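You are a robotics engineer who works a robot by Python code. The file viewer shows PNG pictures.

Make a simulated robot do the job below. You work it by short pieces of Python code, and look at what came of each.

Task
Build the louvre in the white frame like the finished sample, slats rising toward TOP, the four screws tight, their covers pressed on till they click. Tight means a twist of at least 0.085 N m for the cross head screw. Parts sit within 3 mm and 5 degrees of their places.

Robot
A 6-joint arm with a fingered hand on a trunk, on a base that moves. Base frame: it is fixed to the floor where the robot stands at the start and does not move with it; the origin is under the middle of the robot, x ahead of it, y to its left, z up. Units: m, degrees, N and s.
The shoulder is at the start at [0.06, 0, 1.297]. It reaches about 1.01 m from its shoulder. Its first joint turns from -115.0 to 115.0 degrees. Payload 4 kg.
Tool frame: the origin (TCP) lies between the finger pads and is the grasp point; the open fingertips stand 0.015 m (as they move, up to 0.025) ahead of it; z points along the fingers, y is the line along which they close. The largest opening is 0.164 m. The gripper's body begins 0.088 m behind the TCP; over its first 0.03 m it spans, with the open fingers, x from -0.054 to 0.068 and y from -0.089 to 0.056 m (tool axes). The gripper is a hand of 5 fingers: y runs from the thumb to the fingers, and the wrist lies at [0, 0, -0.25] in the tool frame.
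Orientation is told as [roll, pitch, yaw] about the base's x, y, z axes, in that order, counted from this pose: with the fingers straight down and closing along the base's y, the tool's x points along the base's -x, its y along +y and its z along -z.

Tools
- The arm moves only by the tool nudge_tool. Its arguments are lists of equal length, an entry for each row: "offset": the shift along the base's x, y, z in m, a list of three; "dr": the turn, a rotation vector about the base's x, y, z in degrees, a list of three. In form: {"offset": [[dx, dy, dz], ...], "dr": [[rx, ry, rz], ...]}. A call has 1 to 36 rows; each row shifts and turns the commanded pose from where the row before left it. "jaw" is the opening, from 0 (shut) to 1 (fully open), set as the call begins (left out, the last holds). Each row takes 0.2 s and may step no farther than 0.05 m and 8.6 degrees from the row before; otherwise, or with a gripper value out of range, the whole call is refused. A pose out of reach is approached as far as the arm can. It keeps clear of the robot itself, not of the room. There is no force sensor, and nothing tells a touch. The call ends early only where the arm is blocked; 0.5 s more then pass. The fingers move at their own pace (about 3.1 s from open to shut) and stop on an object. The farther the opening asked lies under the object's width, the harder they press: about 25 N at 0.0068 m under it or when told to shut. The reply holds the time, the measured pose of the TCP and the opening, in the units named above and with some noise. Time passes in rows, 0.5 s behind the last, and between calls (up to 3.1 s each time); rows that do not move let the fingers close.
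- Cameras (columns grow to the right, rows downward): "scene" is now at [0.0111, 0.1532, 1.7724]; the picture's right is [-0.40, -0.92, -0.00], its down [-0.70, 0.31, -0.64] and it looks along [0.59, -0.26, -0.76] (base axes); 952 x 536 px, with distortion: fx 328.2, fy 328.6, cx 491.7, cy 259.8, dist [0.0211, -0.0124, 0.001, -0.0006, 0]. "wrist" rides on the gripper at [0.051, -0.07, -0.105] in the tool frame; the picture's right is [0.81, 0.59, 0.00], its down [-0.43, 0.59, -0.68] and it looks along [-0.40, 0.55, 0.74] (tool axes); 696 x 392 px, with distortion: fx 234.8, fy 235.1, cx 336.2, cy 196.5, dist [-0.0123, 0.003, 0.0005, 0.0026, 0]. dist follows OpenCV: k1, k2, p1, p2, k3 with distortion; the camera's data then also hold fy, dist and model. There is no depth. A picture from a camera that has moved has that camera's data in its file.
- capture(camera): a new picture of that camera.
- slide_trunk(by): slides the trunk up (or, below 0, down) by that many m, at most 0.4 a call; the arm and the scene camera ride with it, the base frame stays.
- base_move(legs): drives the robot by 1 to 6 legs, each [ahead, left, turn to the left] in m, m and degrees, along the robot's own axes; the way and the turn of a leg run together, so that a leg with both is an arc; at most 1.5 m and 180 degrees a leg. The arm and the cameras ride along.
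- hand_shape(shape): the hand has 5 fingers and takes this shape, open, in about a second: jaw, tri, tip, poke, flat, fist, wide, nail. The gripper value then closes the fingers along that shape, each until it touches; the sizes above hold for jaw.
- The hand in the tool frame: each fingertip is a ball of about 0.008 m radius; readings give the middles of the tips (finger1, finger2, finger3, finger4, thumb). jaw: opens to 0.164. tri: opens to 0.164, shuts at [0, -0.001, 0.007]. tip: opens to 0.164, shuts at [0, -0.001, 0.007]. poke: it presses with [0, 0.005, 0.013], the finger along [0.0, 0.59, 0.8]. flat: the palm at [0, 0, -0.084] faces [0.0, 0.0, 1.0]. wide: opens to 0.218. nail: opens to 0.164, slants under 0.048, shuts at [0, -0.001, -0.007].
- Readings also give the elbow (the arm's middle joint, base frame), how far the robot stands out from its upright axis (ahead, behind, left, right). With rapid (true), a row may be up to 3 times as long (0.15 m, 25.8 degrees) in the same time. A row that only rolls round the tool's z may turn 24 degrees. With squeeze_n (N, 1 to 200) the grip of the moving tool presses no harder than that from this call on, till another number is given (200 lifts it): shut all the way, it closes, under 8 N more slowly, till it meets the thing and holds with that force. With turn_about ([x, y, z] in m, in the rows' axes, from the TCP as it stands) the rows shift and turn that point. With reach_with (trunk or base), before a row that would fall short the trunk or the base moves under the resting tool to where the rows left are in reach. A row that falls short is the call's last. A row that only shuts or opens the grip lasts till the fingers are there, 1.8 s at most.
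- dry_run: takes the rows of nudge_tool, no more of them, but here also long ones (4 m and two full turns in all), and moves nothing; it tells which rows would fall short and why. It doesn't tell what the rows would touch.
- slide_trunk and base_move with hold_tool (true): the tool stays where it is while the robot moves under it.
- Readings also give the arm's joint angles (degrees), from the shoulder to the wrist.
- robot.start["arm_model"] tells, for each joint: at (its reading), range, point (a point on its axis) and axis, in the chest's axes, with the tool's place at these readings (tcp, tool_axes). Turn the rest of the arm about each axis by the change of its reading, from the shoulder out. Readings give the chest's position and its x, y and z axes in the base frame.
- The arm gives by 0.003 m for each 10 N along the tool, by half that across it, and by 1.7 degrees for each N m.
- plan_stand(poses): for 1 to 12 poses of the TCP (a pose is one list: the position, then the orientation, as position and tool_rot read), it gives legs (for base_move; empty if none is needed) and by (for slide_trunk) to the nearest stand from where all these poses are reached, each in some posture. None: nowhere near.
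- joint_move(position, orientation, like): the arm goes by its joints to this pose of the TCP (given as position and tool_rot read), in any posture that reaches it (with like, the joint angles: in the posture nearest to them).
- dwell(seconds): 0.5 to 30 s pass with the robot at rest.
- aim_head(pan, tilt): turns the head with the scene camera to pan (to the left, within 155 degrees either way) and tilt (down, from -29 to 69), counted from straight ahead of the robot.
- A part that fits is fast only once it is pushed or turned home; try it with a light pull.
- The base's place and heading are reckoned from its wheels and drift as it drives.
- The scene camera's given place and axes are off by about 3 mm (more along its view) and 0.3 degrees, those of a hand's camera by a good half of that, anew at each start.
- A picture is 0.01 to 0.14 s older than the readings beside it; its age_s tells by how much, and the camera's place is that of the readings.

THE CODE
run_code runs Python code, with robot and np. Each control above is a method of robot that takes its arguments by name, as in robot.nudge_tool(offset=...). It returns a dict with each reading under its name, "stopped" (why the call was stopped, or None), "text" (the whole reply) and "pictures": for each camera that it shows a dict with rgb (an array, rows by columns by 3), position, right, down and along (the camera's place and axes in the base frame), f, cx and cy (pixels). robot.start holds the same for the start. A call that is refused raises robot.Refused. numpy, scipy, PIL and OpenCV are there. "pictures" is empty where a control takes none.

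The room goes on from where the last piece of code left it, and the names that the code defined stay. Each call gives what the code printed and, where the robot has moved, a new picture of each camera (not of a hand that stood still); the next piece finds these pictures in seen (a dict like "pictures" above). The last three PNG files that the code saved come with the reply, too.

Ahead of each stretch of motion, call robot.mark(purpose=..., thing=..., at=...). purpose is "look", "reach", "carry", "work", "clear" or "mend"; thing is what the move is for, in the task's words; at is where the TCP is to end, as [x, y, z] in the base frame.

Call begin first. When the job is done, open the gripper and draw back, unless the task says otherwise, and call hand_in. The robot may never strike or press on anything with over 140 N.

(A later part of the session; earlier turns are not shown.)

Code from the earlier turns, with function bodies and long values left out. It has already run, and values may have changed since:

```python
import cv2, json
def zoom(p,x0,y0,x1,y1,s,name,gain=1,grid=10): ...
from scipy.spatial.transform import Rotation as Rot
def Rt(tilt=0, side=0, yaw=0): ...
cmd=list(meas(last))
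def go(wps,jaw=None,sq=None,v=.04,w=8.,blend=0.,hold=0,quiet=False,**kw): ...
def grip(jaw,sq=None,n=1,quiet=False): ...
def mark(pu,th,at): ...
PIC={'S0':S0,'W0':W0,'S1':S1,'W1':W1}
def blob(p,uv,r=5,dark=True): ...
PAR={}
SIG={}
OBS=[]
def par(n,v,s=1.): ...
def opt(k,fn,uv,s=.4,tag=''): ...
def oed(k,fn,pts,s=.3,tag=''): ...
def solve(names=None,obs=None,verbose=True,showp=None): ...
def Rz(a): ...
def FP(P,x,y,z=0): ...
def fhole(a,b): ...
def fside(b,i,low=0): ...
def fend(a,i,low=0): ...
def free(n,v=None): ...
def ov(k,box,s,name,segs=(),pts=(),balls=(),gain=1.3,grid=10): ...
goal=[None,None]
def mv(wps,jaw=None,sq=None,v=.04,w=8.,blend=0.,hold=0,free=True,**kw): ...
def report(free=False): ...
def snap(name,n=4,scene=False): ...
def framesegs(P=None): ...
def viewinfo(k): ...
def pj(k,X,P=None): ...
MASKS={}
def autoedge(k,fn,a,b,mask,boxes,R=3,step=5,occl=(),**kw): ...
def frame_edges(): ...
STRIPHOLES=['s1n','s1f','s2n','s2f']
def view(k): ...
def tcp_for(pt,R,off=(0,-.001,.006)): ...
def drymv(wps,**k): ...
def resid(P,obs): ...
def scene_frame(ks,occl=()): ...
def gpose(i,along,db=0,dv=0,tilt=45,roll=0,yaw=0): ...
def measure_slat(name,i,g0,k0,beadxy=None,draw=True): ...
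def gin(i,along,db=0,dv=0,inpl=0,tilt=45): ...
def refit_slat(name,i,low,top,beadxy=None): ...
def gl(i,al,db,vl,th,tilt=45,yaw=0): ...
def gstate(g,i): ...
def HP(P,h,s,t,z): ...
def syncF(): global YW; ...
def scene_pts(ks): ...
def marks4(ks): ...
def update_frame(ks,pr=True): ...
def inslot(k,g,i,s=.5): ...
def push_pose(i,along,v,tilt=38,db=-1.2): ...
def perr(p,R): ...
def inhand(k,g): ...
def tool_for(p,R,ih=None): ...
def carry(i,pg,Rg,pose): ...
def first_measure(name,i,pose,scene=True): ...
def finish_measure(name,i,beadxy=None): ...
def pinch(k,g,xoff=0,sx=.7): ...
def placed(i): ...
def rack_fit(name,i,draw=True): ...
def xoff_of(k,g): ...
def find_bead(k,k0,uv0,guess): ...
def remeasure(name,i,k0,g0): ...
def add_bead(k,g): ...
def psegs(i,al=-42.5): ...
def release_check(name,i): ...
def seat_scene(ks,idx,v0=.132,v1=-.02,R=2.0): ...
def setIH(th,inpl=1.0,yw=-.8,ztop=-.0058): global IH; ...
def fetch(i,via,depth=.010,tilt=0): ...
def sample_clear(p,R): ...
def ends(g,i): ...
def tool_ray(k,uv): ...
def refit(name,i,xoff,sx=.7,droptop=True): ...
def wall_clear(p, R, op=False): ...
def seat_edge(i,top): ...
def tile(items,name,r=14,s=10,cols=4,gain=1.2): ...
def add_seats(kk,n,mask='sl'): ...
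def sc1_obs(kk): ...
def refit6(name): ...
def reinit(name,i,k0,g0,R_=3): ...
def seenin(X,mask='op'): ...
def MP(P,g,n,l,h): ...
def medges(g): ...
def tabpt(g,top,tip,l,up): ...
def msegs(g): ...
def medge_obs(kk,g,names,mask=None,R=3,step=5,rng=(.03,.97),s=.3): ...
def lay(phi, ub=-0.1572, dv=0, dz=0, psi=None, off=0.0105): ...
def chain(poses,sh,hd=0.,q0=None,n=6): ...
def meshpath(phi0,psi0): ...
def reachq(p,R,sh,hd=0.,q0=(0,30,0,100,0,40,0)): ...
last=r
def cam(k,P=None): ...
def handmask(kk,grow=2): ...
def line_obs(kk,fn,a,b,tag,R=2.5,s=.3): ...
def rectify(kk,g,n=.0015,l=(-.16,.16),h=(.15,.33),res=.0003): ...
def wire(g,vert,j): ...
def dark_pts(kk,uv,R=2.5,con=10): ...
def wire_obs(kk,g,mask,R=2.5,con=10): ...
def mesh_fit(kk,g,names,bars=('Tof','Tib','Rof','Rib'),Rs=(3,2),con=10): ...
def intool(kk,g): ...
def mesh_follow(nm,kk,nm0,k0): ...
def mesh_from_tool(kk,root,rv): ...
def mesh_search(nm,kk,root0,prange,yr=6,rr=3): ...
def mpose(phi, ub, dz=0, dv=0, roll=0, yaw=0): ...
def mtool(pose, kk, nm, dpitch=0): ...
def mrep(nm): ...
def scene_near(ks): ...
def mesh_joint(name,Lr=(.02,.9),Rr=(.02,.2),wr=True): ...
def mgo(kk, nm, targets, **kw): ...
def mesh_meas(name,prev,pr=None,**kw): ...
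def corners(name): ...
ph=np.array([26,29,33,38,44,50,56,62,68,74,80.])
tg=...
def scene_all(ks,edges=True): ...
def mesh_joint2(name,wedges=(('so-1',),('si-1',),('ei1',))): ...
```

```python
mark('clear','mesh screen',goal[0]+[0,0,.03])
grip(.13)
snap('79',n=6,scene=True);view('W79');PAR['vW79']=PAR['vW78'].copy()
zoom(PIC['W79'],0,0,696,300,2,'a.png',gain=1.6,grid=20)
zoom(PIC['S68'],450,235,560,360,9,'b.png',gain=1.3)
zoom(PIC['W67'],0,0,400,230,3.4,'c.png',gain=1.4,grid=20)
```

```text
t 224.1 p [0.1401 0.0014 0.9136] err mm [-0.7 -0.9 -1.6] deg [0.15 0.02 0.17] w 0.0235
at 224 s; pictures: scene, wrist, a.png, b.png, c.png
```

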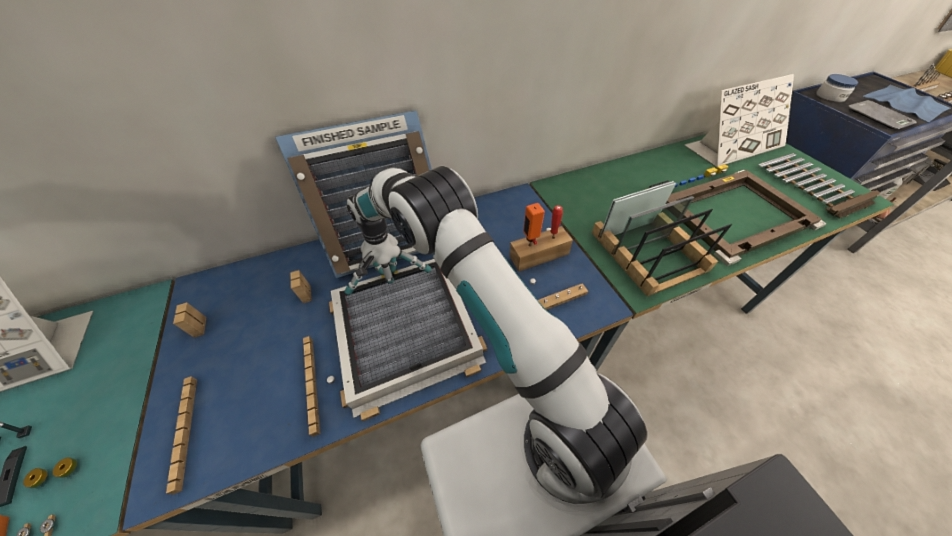

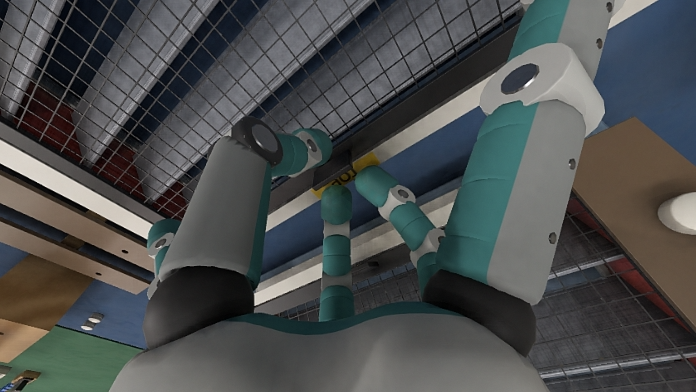

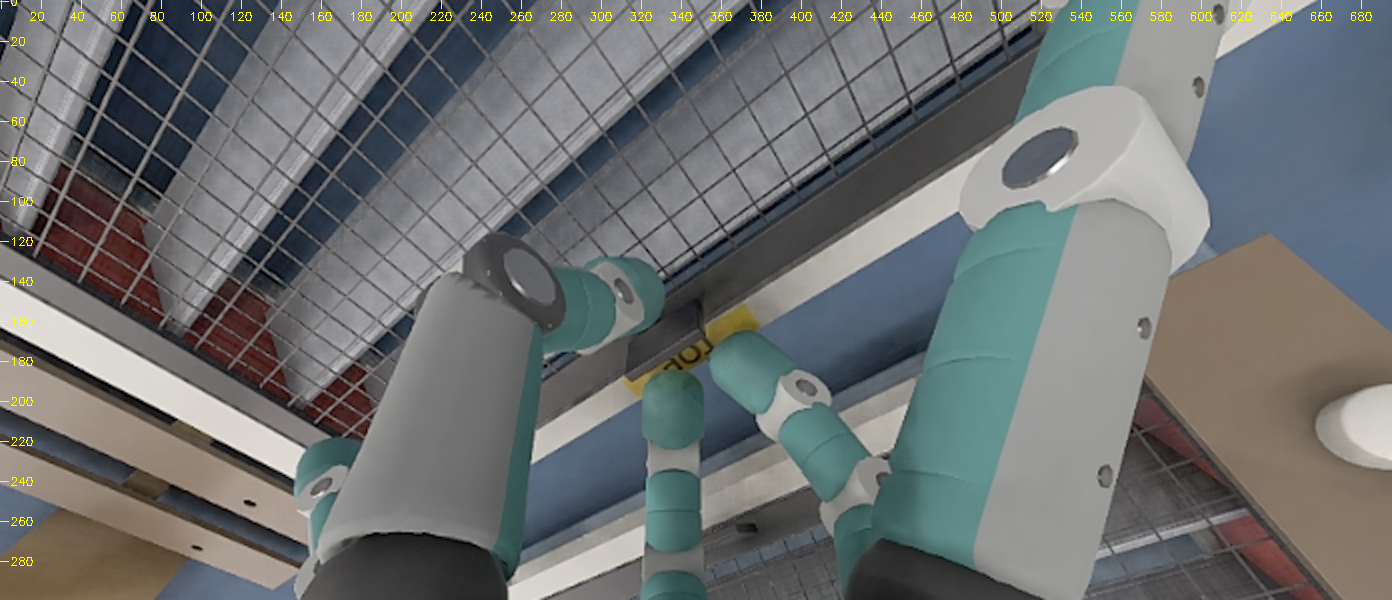

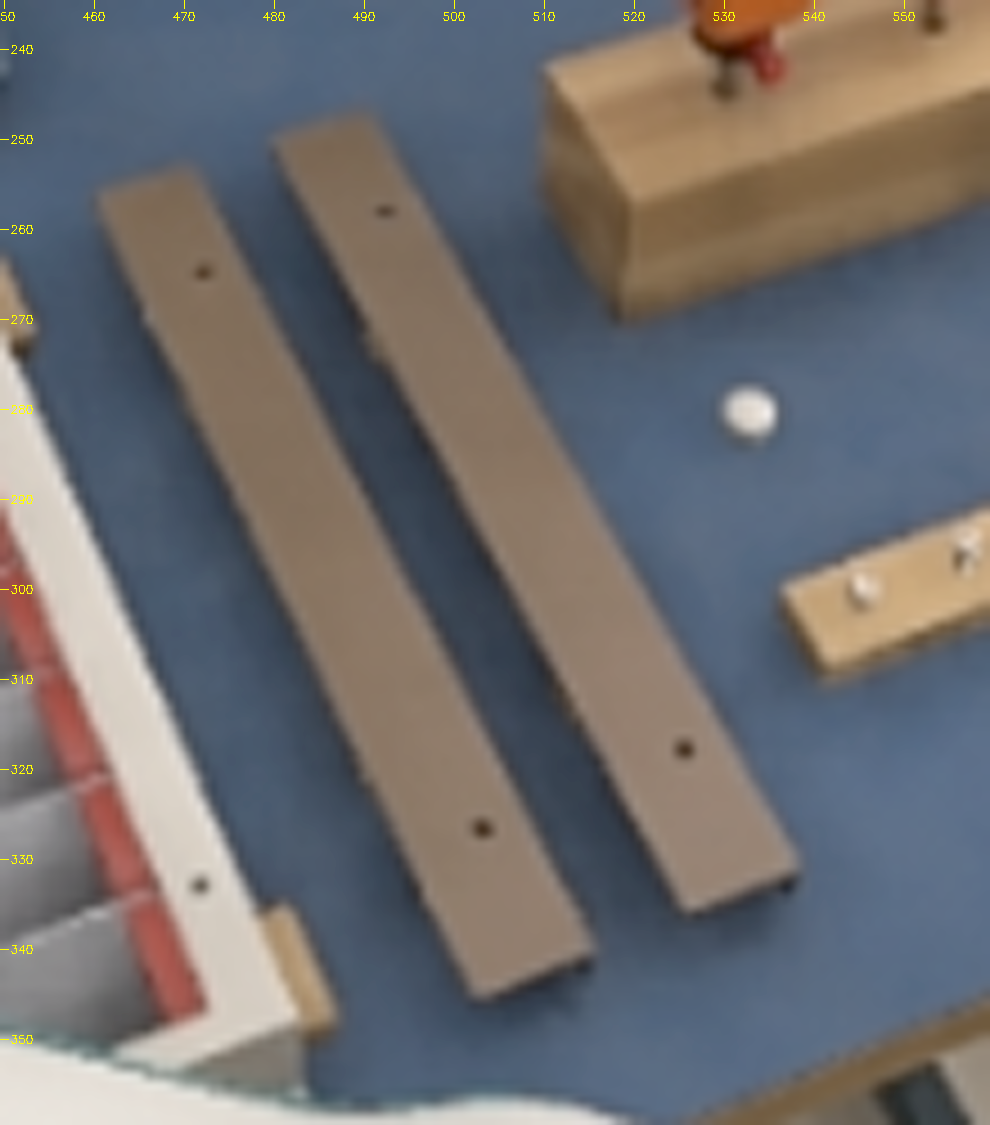

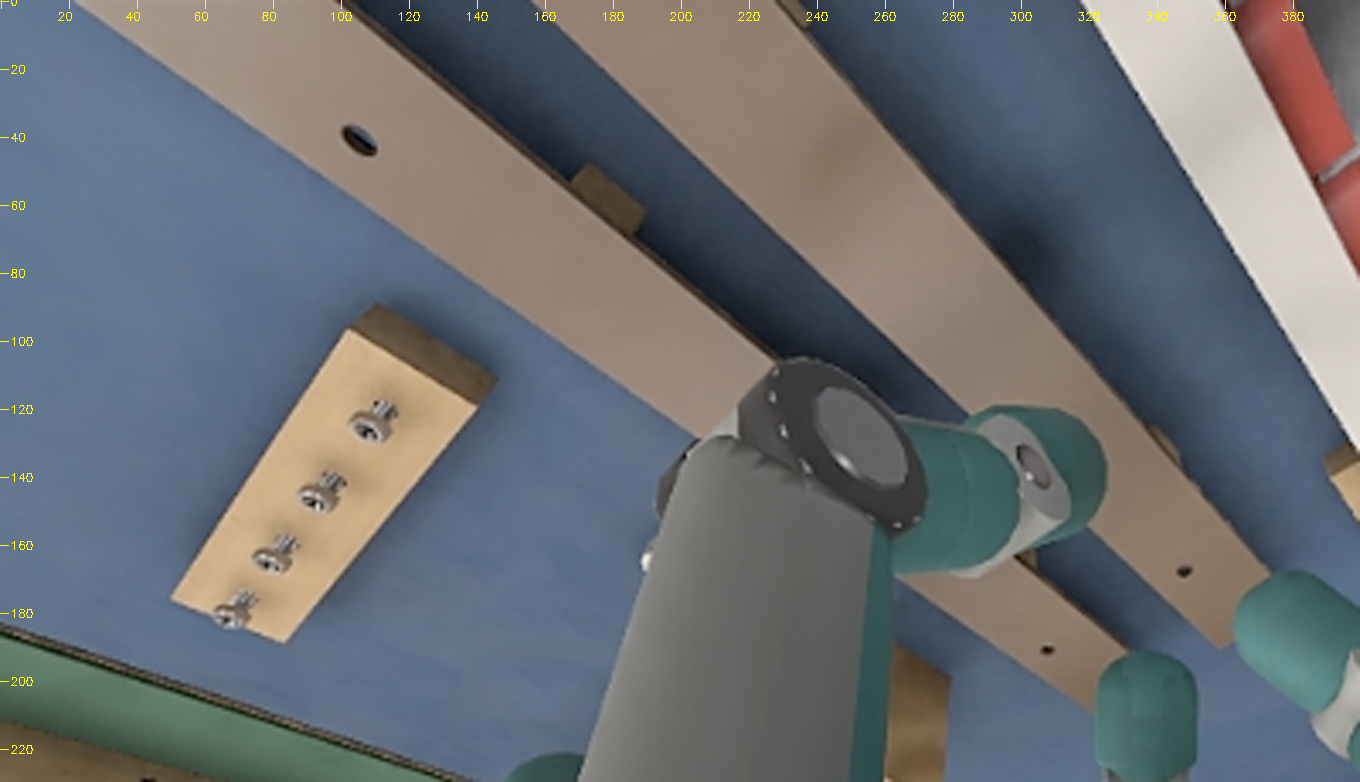

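```python
par('td',[.17,.024,.014,.003,.008],[.003,.003,.003,.001,.004])   # half length, hole line to inner edge, to outer edge, thickness, lip depth
for nm,(a,b) in(('t1',('s1n','s1f')),('t2',('s2n','s2f'))):
    c=(PAR[a]+PAR[b])/2;d=PAR[b]-PAR[a];par(nm,np.r_[c,0,0,np.arctan2(d[1],d[0])],[.003,.003,.003,.002,.002,.02])
def TR(P,g): a=P[g];return Rz(a[5])@cv2.Rodrigues(np.array([0,a[4],0.]))[0]@cv2.Rodrigues(np.array([a[3],0,0.]))[0]
def TP(P,g,x,y,z=0): return P[g][:3]+TR(P,g)@np.array([x,y,z])     # y>0 toward the inner edge
def tedges(g):
    E={'in':lambda P:tuple(TP(P,g,s*P['td'][0],P['td'][1]) for s in(-1,1)),'inl':lambda P:tuple(TP(P,g,s*P['td'][0],P['td'][1],-P['td'][3]) for s in(-1,1)),
       'out':lambda P:tuple(TP(P,g,s*P['td'][0],-P['td'][2]) for s in(-1,1)),'outl':lambda P:tuple(TP(P,g,s*P['td'][0],-P['td'][2],-P['td'][4]) for s in(-1,1))}
    for s,n in((-1,'n'),(1,'f')):
        E[n]=(lambda s:lambda P:(TP(P,g,s*P['td'][0],P['td'][1]),TP(P,g,s*P['td'][0],-P['td'][2])))(s)
        E[n+'l']=(lambda s:lambda P:(TP(P,g,s*P['td'][0],P['td'][1],-P['td'][3]),TP(P,g,s*P['td'][0],-P['td'][2],-P['td'][3])))(s)
    return E
def thole(g,s): return lambda P:TP(P,g,s*.12,0)
def tsegs(g): return [e(PAR)+((0,160,255) if n.endswith('l') else (0,255,0),) for n,e in tedges(g).items()]
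def tedge_obs(kk,g,names,mask=None,R=2.5,step=5,s=.3,occl=()):
    E=tedges(g);view(kk)
    for n in names:
        r=(.03,.97)
        if isinstance(n,tuple): n,r=n
        a,b=E[n](PAR);q=autoedge(kk,E[n],a+r[0]*(b-a),a+r[1]*(b-a),mask,[],R,step=step,occl=occl)
        if len(q)>=3: oed(kk,E[n],q,s,'t'+g+n)
        else: print('no',kk,n)
print(PAR['t1'],PAR['t2'])
ov('W67',(0,0,400,230),3.4,'a.png',segs=tsegs('t1')+tsegs('t2'),gain=1.4,grid=20)
ov('W57',(0,20,200,310),3.6,'b.png',segs=tsegs('t1')+tsegs('t2'),gain=1.4,grid=20)
ov('W79',(0,160,180,300),7,'c.png',segs=tsegs('t1')+tsegs('t2'),gain=1.4,grid=20)
```

```text
[-0.0176 -0.2476  0.8714  0.      0.     -0.0059] [-0.0181 -0.3176  0.8716  0.      0.     -0.0064]
at 224 s; pictures: a.png, b.png, c.png
```

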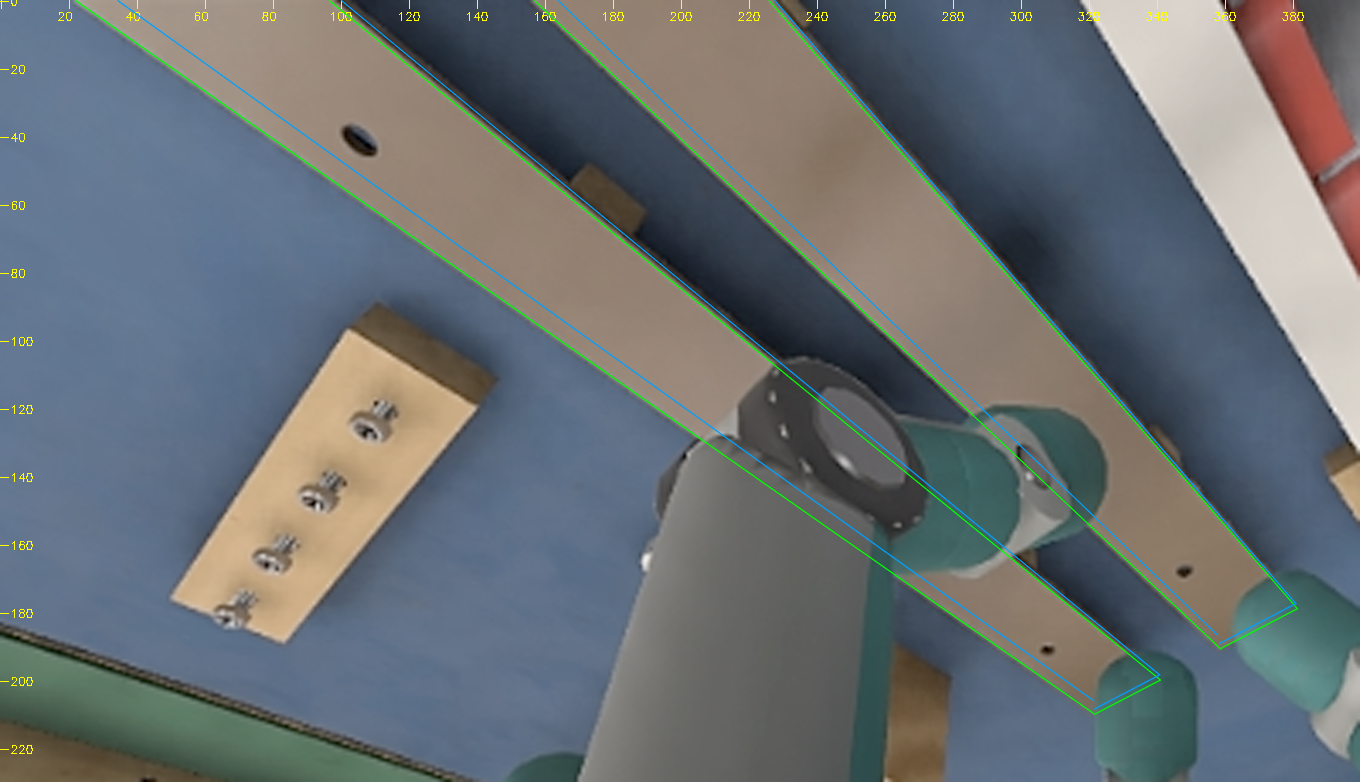

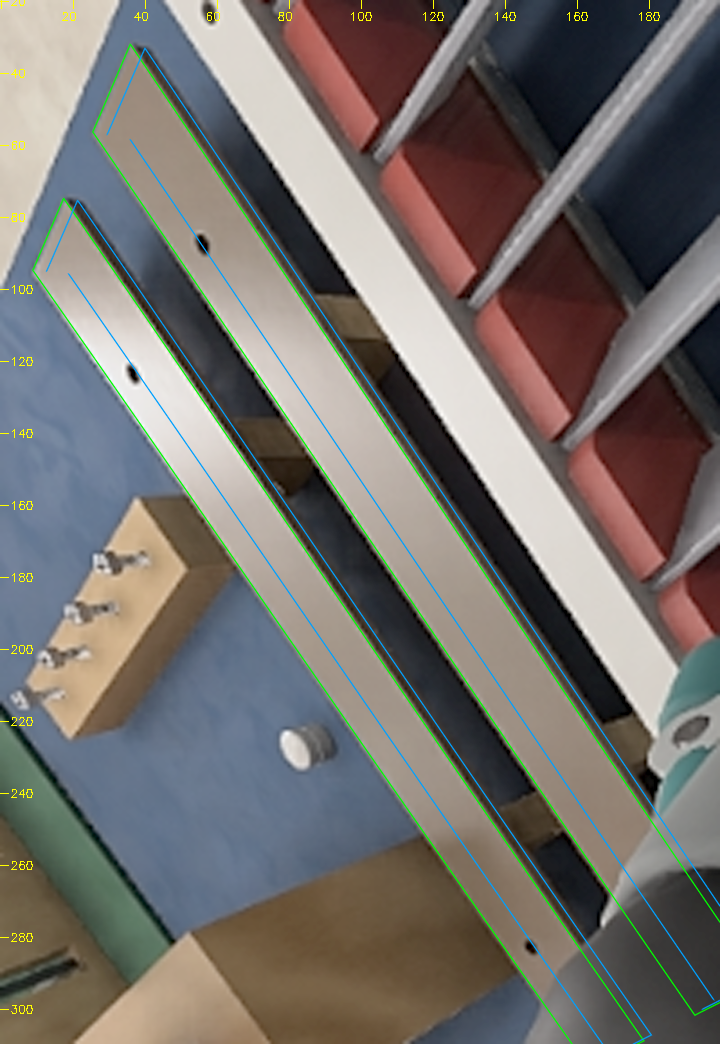

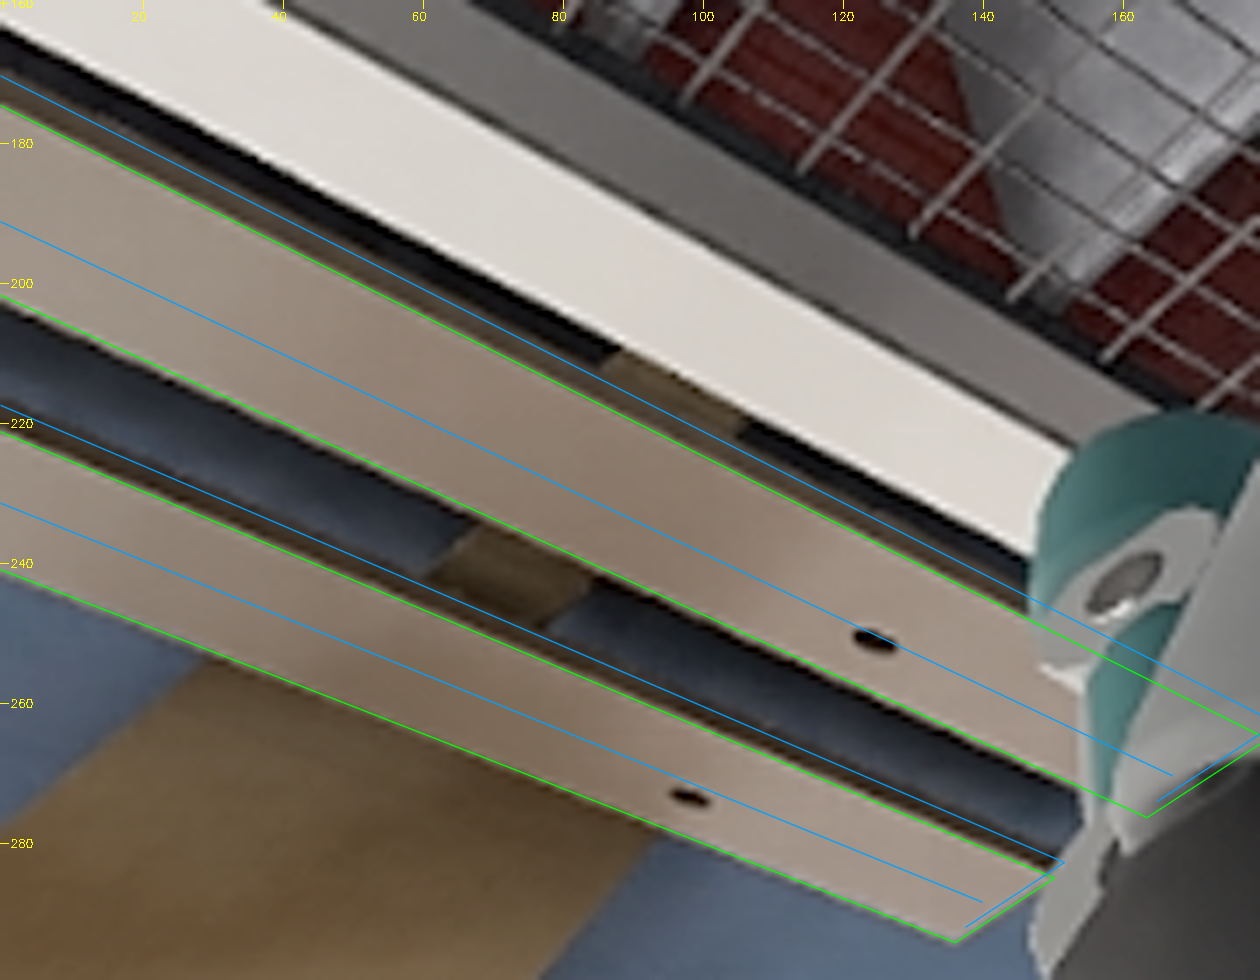

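```python
def strip_grasp(g,xo=.008,roll=2.,dz=-.0009):
    R=Rot.from_matrix(TR(PAR,g)).as_matrix()@Rot.from_euler('x',roll,degrees=True).as_matrix()@Rt(0,0,-90)
    # thumb tip's middle when closed: beside the inner edge, dz under the top face
    return tcp_for(TP(PAR,g,-xo,PAR['td'][1]+.008,dz),R,(0,-.0298,.0055)),R
pg,Rg=strip_grasp('t1');print(pg,Rg@np.array([0,.0241,.0065])+pg)
mark('reach','right strip',pg)
wp=[(goal[0]+[-.003,0,.035],goal[1]),((.07,-.09,.975),Rt(0,0,-40)),(pg+[.004,.008,.07],Rg),(pg+[0,0,.035],Rg)]
drymv(wp,v=[.015,.04,.04,.02],blend=.7)
mv(wp,v=[.015,.04,.04,.02],blend=.7,hold=2,jaw=.33)
snap('80',n=6,scene=True);view('W80');print(last['fingertips'])
ov('W80',(0,0,696,392),2,'a.png',segs=tsegs('t1')+tsegs('t2')+framesegs(),grid=20)
```

```text
[-0.0256 -0.2455  0.875 ] [-0.0257 -0.2694  0.8676]
rows 17 maxerr 0.0 min [-17.  29.  72.   0.  29.  16.] max [  8.  56. 118.   4.  55.  81.] step [3. 3. 5. 1. 2. 7.] end [  8.  33. 118.   4.  29.  80.]
every row is in reach
t 228.2 p [-0.0281 -0.2469  0.91  ] off mm [-2.5 -1.4 -0. ] deg [-0.08 -0.19 -0.04] w 0.0558 stop None
[[0.1131, -0.0371, -0.0109], [0.0205, 0.029, 0.0066], [-0.0208, 0.0278, 0.0062], [-0.1128, -0.0373, -0.011], [0.0005, -0.0352, 0.0055]]
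at 228 s; pictures: scene, wrist, a.png
```

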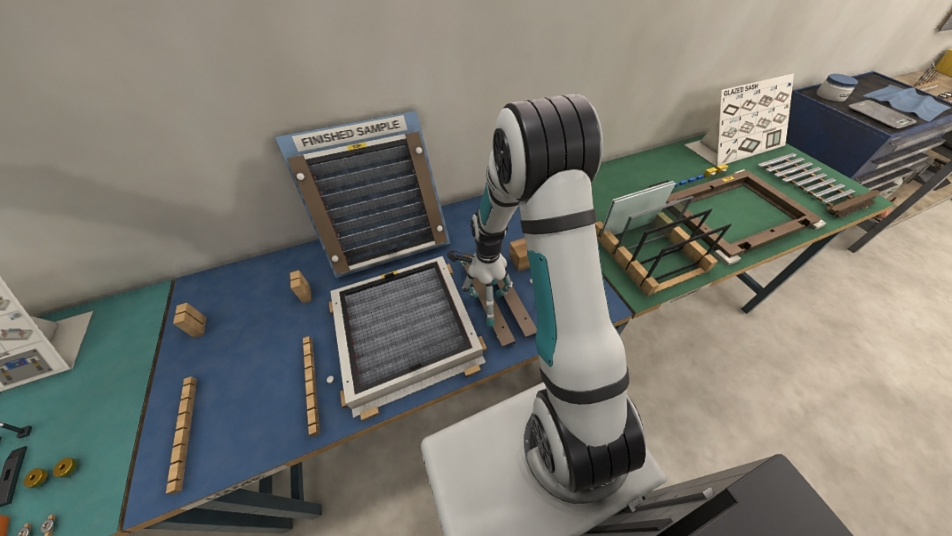

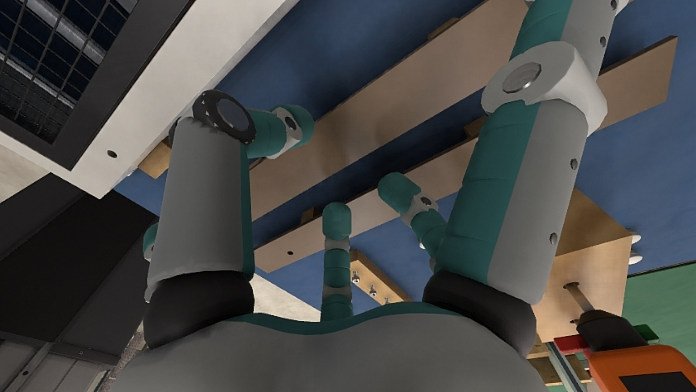

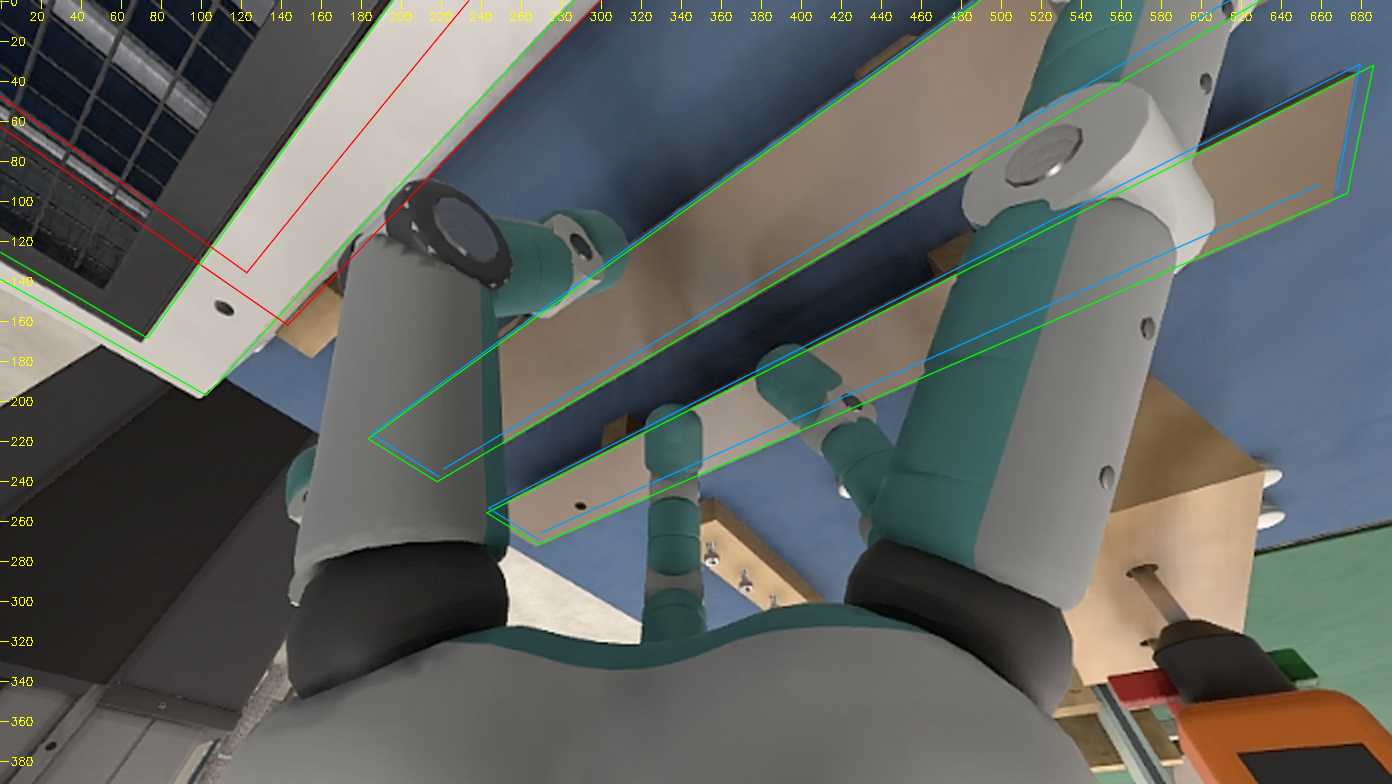

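```python
mm=np.zeros((392,696),np.uint8)
cv2.fillPoly(mm,[np.array([(138,392),(138,222),(160,190),(165,120),(195,85),(235,85),(318,100),(318,140),(275,162),(253,165),(258,310),(318,310),(318,197),(356,197),(356,310),(424,300),(428,250),(372,195),(375,168),(410,168),(455,215),(470,130),(476,85),(512,0),(625,0),(602,75),(612,120),(545,305),(545,392)],np.int32)],1);MASKS['t33']=mm>0
kk='W80';E={e[3]:e for e in frame_edges()}
def hole_obs(kk,fn,tag,r=6,tol=6,s=.3):
    uv=pj(kk,fn(PAR))[0];b=np.array(blob(PIC[kk],uv,r));b=np.array(blob(PIC[kk],b,r))
    if np.linalg.norm(b-uv)<tol: opt(kk,fn,b,s,tag)
    else: print('hole missed',kk,tag,uv,b)
def edge_obs(kk,names,mask,R=2.5,rng=None):
    E={e[3]:e for e in frame_edges()}
    for t in names:
        fn,a,b,_=E[t];q=autoedge(kk,fn,a,b,mask,[],R)
        if len(q)>3: oed(kk,fn,q,.3,'@'+t)
        else: print('no',t)
for it,R_ in enumerate((4,2)):
    OBS[:]=[o for o in OBS if o[1]!=kk and not o[5].startswith('tt')]
    edge_obs(kk,['so-1','eo-1','ei-1'],MASKS['t33'],R_);hole_obs(kk,fhole(-1,-1),'@h',8);hole_obs(kk,thole('t2',-1),'tth',4)
    tedge_obs(kk,'t1',['out'],MASKS['t33'],R=R_);tedge_obs(kk,'t2',['out','inl','f','n'],MASKS['t33'],R=R_+(3 if it==0 else 0))
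    for k2,mk in(('W67','t21'),('W57','sl'),('W79','t21'),('W64','sl')):
        for t in('t1','t2'):
            tedge_obs(k2,t,[('out',(.05,.88))],MASKS[mk],R=2)
            for s_ in(-1,1):
                uv=pj(k2,thole(t,s_)(PAR))[0]
                if 8<uv[0]<688 and 8<uv[1]<384 and not MASKS[mk][int(uv[1]),int(uv[0])]: hole_obs(k2,thole(t,s_),'tth',6,2.5)
    for t in('t1','t2'): tedge_obs('W57',t,['n'],None,R=2,step=3);tedge_obs('W79',t,[('in',(.05,.85)),('inl',(.05,.85))],MASKS['t21'],R=1.2)
    obs=[o for o in OBS if o[1]==kk or o[5].startswith('tt')];solve(['v'+kk,'t1','t2','td'],obs,verbose=it==1)
p,R=viewinfo(kk);print('tool vs cmd',np.round((p-cmd[0])*1e3,1),np.round(Rot.from_matrix(R@cmd[1].T).as_rotvec(degrees=True),2))
ov('W80',(0,0,696,392),2,'a.png',segs=tsegs('t1')+tsegs('t2')+framesegs()[0:4]+framesegs()[8:12],grid=20)
```

```text
no W80 n
no W80 n
vW80 [ 2.1 -1.6 -0.3 -0.3  1.8 -0.8] +- [0.4 0.3 0.2 1.4 1.2 0.8]
t1 [ -17.3 -247.8  871.6   -2.8    1.2   -6.9] +- [0.2 0.2 0.1 1.9 1.  1.7]
t2 [ -17.9 -318.3  871.3   -1.     2.    -9.9] +- [0.1 0.2 0.1 1.8 0.9 1.7]
td [169.5  24.1  14.4   3.8   8. ] +- [0.3 0.3 0.2 0.2 4. ]
W80 tt2out -0.5/0.3 | W80 tt2inl 1.7/0.1
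tool vs cmd [ 0.7 -1.7 -0.2] [-0.12 -0.22  0.31]
at 228 s; pictures: a.png
```

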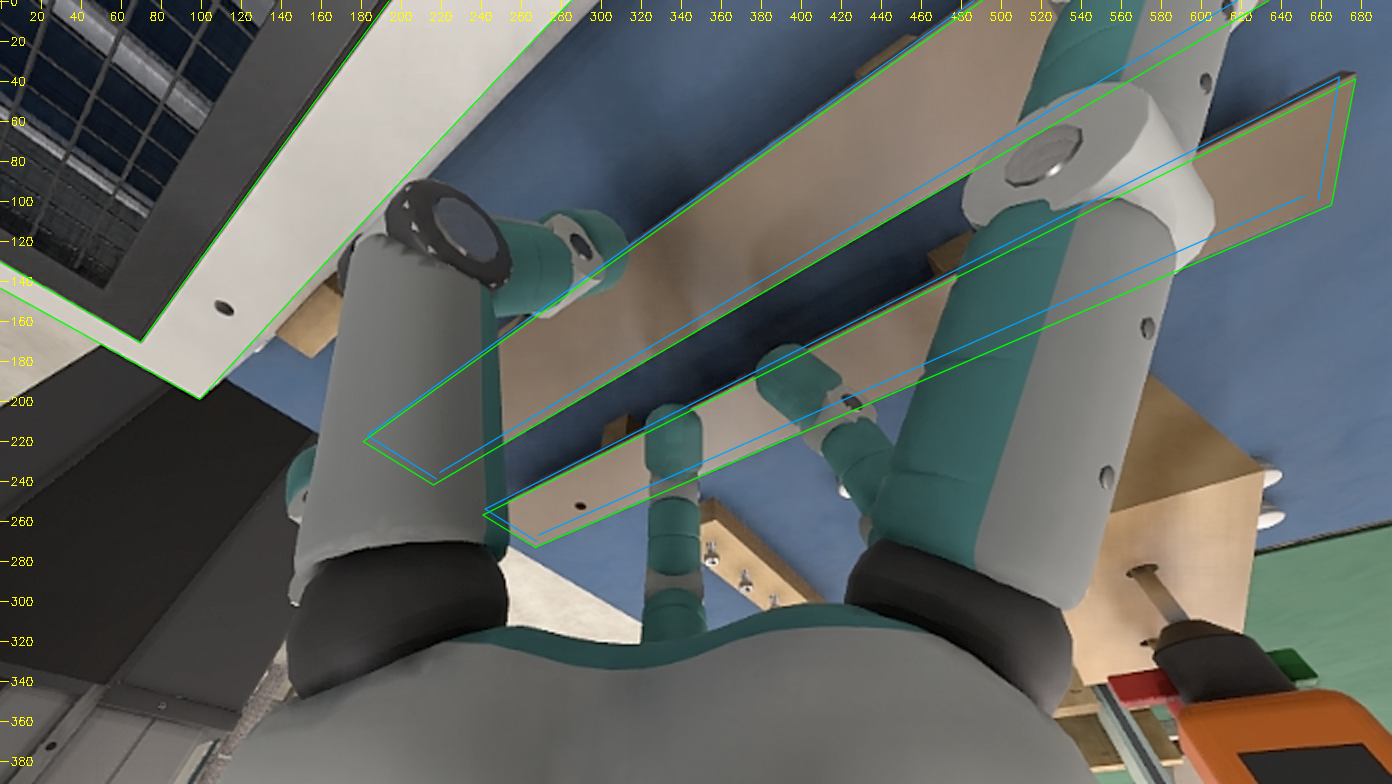

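```python
PAR['t2'][5]=-.0066;PAR['t1'][3:5]=0;PAR['t2'][3:5]=0
def to_abs(kk,poses,**kw):
    # tool poses in the world, commanded relative to what picture kk showed
    p,R=viewinfo(kk);cp,cR=PIC[kk]['cmd'];W=[(cp+(np.array(a)-p),A@R.T@cR) for a,A in poses]
    go(W,quiet=True,**kw);goal[0],goal[1]=np.array(poses[-1][0]),poses[-1][1];return report()
pg,Rg=strip_grasp('t1',dz=-.0013)
to_abs('W80',[(pg+[0,.0005,.014],Rg),(pg+[0,.0003,0],Rg)],v=[.012,.007],hold=1,blend=.5)
snap('81',n=4);view('W81')
grip(.2,sq=10,quiet=True);print(last['fingertips'],last['gripper_width'])
snap('82',n=6,scene=True);view('W82')
for kk in('W81','W82'): PAR['v'+kk]=PAR['vW80'].copy()
ov('W82',(0,0,696,392),2,'a.png',segs=tsegs('t1')+tsegs('t2')+framesegs()[0:4]+framesegs()[8:12],grid=20)
```

```text
t 229.5 p [-0.0278 -0.2448  0.8752] off mm [-2.5  0.4  0.4] deg [-0.    0.45  0.11] w 0.0558 stop None
[[0.0979, -0.0314, 0.0024], [0.0168, 0.0235, 0.0048], [-0.0157, 0.0225, 0.006], [-0.1034, -0.0333, -0.0031], [-0.0005, -0.0274, 0.005]] 0.044
at 231 s; pictures: scene, wrist, a.png
```

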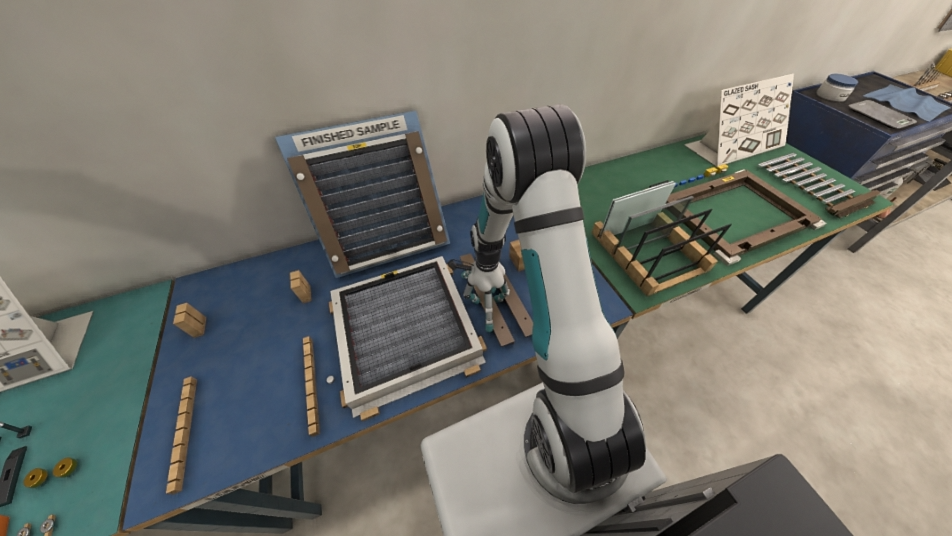

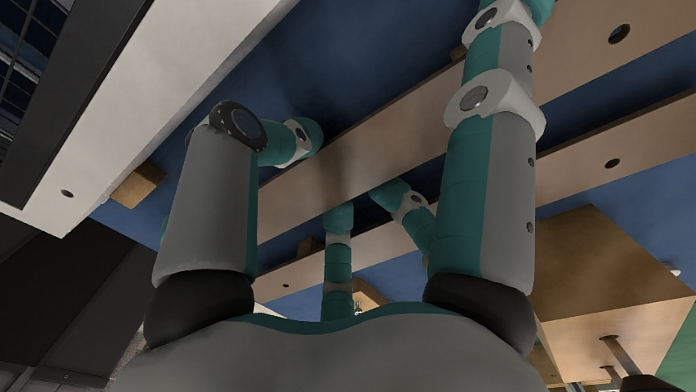

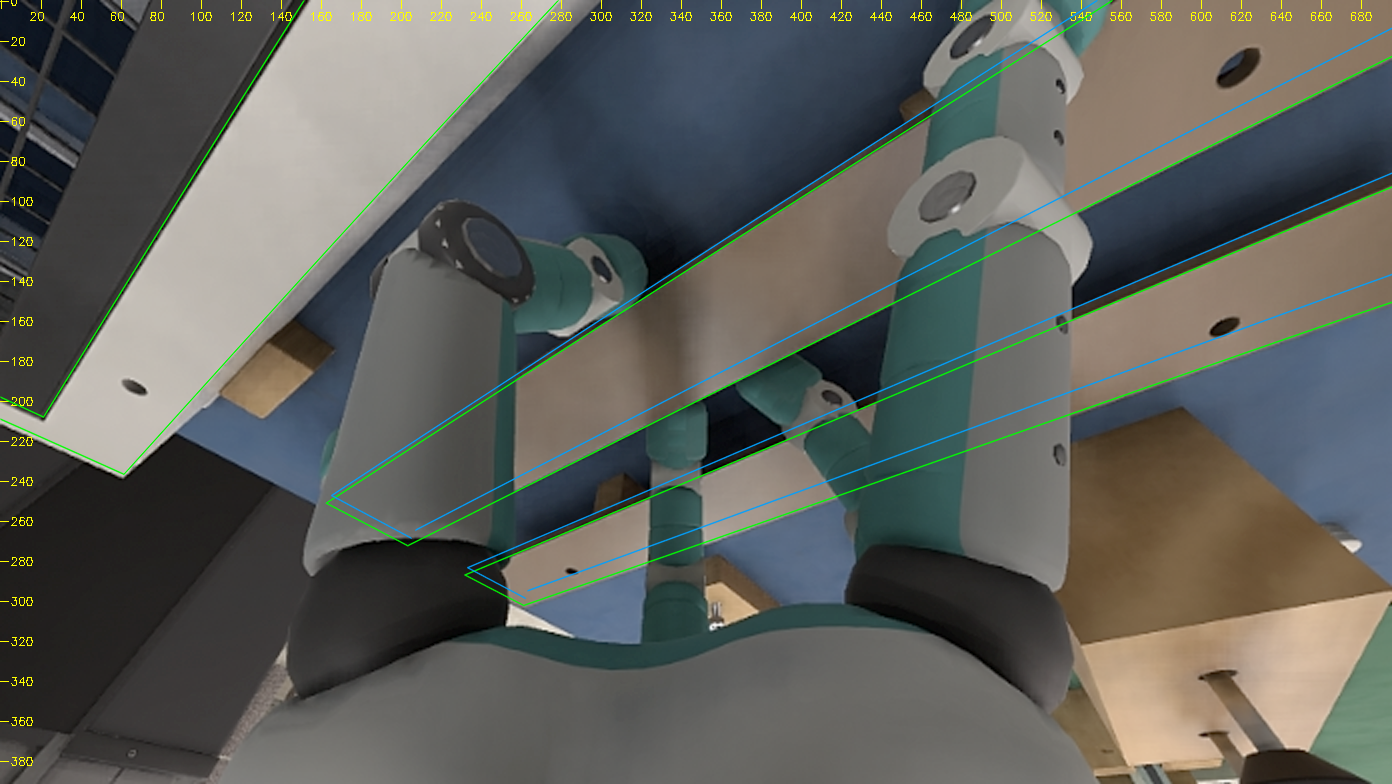

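```python
mm=np.zeros((392,696),np.uint8)
cv2.fillPoly(mm,[np.array([(138,392),(140,280),(158,210),(182,125),(215,95),(250,98),(275,112),(328,112),(328,148),(292,172),(262,172),(262,310),(318,310),(318,197),(357,197),(357,310),(420,300),(415,250),(362,195),(380,172),(410,172),(436,200),(438,100),(458,70),(458,20),(475,0),(560,0),(545,45),(538,90),(550,125),(540,150),(538,305),(545,392)],np.int32)],1);MASKS['st']=mm>0
def spose(side,dz=0,out=0,du=0,roll=0):
    # side -1 right, +1 left; roll about the wall's outer top edge
    Rw=Rz(PAR['F'][3]+(np.pi if side>0 else 0));Rr=Rot.from_euler('x',roll,degrees=True).as_matrix()
    piv=FP(PAR,du,side*(.170+out),dz);return piv+Rw@Rr@np.array([0,.011,PAR['td'][3]]),Rw@Rr
def settr(nm,p,R,sg=(.02,.02,.02,.2,.1,.1)):
    e=Rot.from_matrix(R).as_euler('ZYX');par(nm,np.r_[p,e[2],e[1],e[0]],sg)
def tfollow(nm,kk,nm0,k0):
    p0,R0=viewinfo(k0);p1,R1=viewinfo(kk);Q=R1@R0.T;settr(nm,p1+Q@(PAR[nm0][:3]-p0),Q@TR(PAR,nm0))
def tinhand(kk,nm):
    p,R=viewinfo(kk);M=np.diag([1.,-1,-1]);print('strip in tool',np.round(R.T@(PAR[nm][:3]-p)*1e3,1),np.round(Rot.from_matrix(R.T@TR(PAR,nm)@M.T).as_rotvec(degrees=True),2))
def tfit(kk,nm,names,Rs=(4,2)):
    for R_ in Rs:
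        OBS[:]=[o for o in OBS if not(o[1]==kk and o[5].startswith('t'+nm))]
        tedge_obs(kk,nm,['out',('inl',(.3,.75))],MASKS['st'],R=R_);hole_obs(kk,thole(nm,1),'t'+nm+'h',14,12)
        solve(names,[o for o in OBS if o[1]==kk],verbose=False)
def ttool(pose,kk,nm):
    p,R=viewinfo(kk);Q=pose[1]@TR(PAR,nm).T;return pose[0]+Q@(p-PAR[nm][:3]),Q@R
kk='W82';edge_obs(kk,['so-1','si-1'],MASKS['st'],3);hole_obs(kk,fhole(-1,-1),'@h',8);hole_obs(kk,thole('t2',-1),'@t2',4);hole_obs(kk,thole('t2',1),'@t2',10);solve(['v'+kk],[o for o in OBS if o[1]==kk])
settr('t82',PAR['t1'][:3],TR(PAR,'t1'),(.003,.003,.0007,.01,.003,.02));tfit(kk,'t82',['t82']);print(PAR['t82']-PAR['t1']);tinhand(kk,'t82')
STRIPHOLES[:]=['s2n','s2f']
hv=ttool(spose(-1,.016,.002,roll=6),kk,'t82');mark('carry','right strip',ttool(spose(-1,roll=6),kk,'t82')[0]);p,R=viewinfo(kk)
to_abs(kk,[(p+[0,0,.02],R),(p+[.002,.012,.052],R),(hv[0]+[0,-.006,.008],hv[1]),hv],v=[.01,.02,.025,.008],blend=.7,hold=2)
snap('83',n=6,scene=True);view('W83');print(last['fingertips']);PAR['vW83']=PAR['vW82'].copy();tfollow('t83','W83','t82','W82')
ov('W83',(0,0,696,392),2,'a.png',segs=tsegs('t83')+framesegs()[0:4]+framesegs()[8:12],pts=[thole('t83',1)(PAR),fhole(1,-1)(PAR)],grid=20)
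ov('S83',(420,240,520,370),8,'b.png',segs=tsegs('t83'))
```

```text
vW82 [ 2.6 -2.1 -0.5  2.6  0.4  1.2] +- [0.2 0.2 0.1 1.4 0.9 0.7]

[ 0.0021 -0.0017 -0.0023  0.0229  0.0017 -0.0048]
strip in tool [9.3 5.1 4.2] [-0.74  0.21  0.36]
t 233.5 p [-0.023  -0.1562  0.9211] off mm [-1.7 -0.3  0.5] deg [ 0.06  0.16 -0.18] w 0.0349 stop None
[[0.0984, -0.0345, 0.0003], [0.013, 0.0198, 0.0048], [-0.0128, 0.0199, 0.0061], [-0.0907, -0.0305, 0.0034], [0.0002, -0.0205, 0.0049]]
at 234 s; pictures: scene, wrist, a.png, b.png
```

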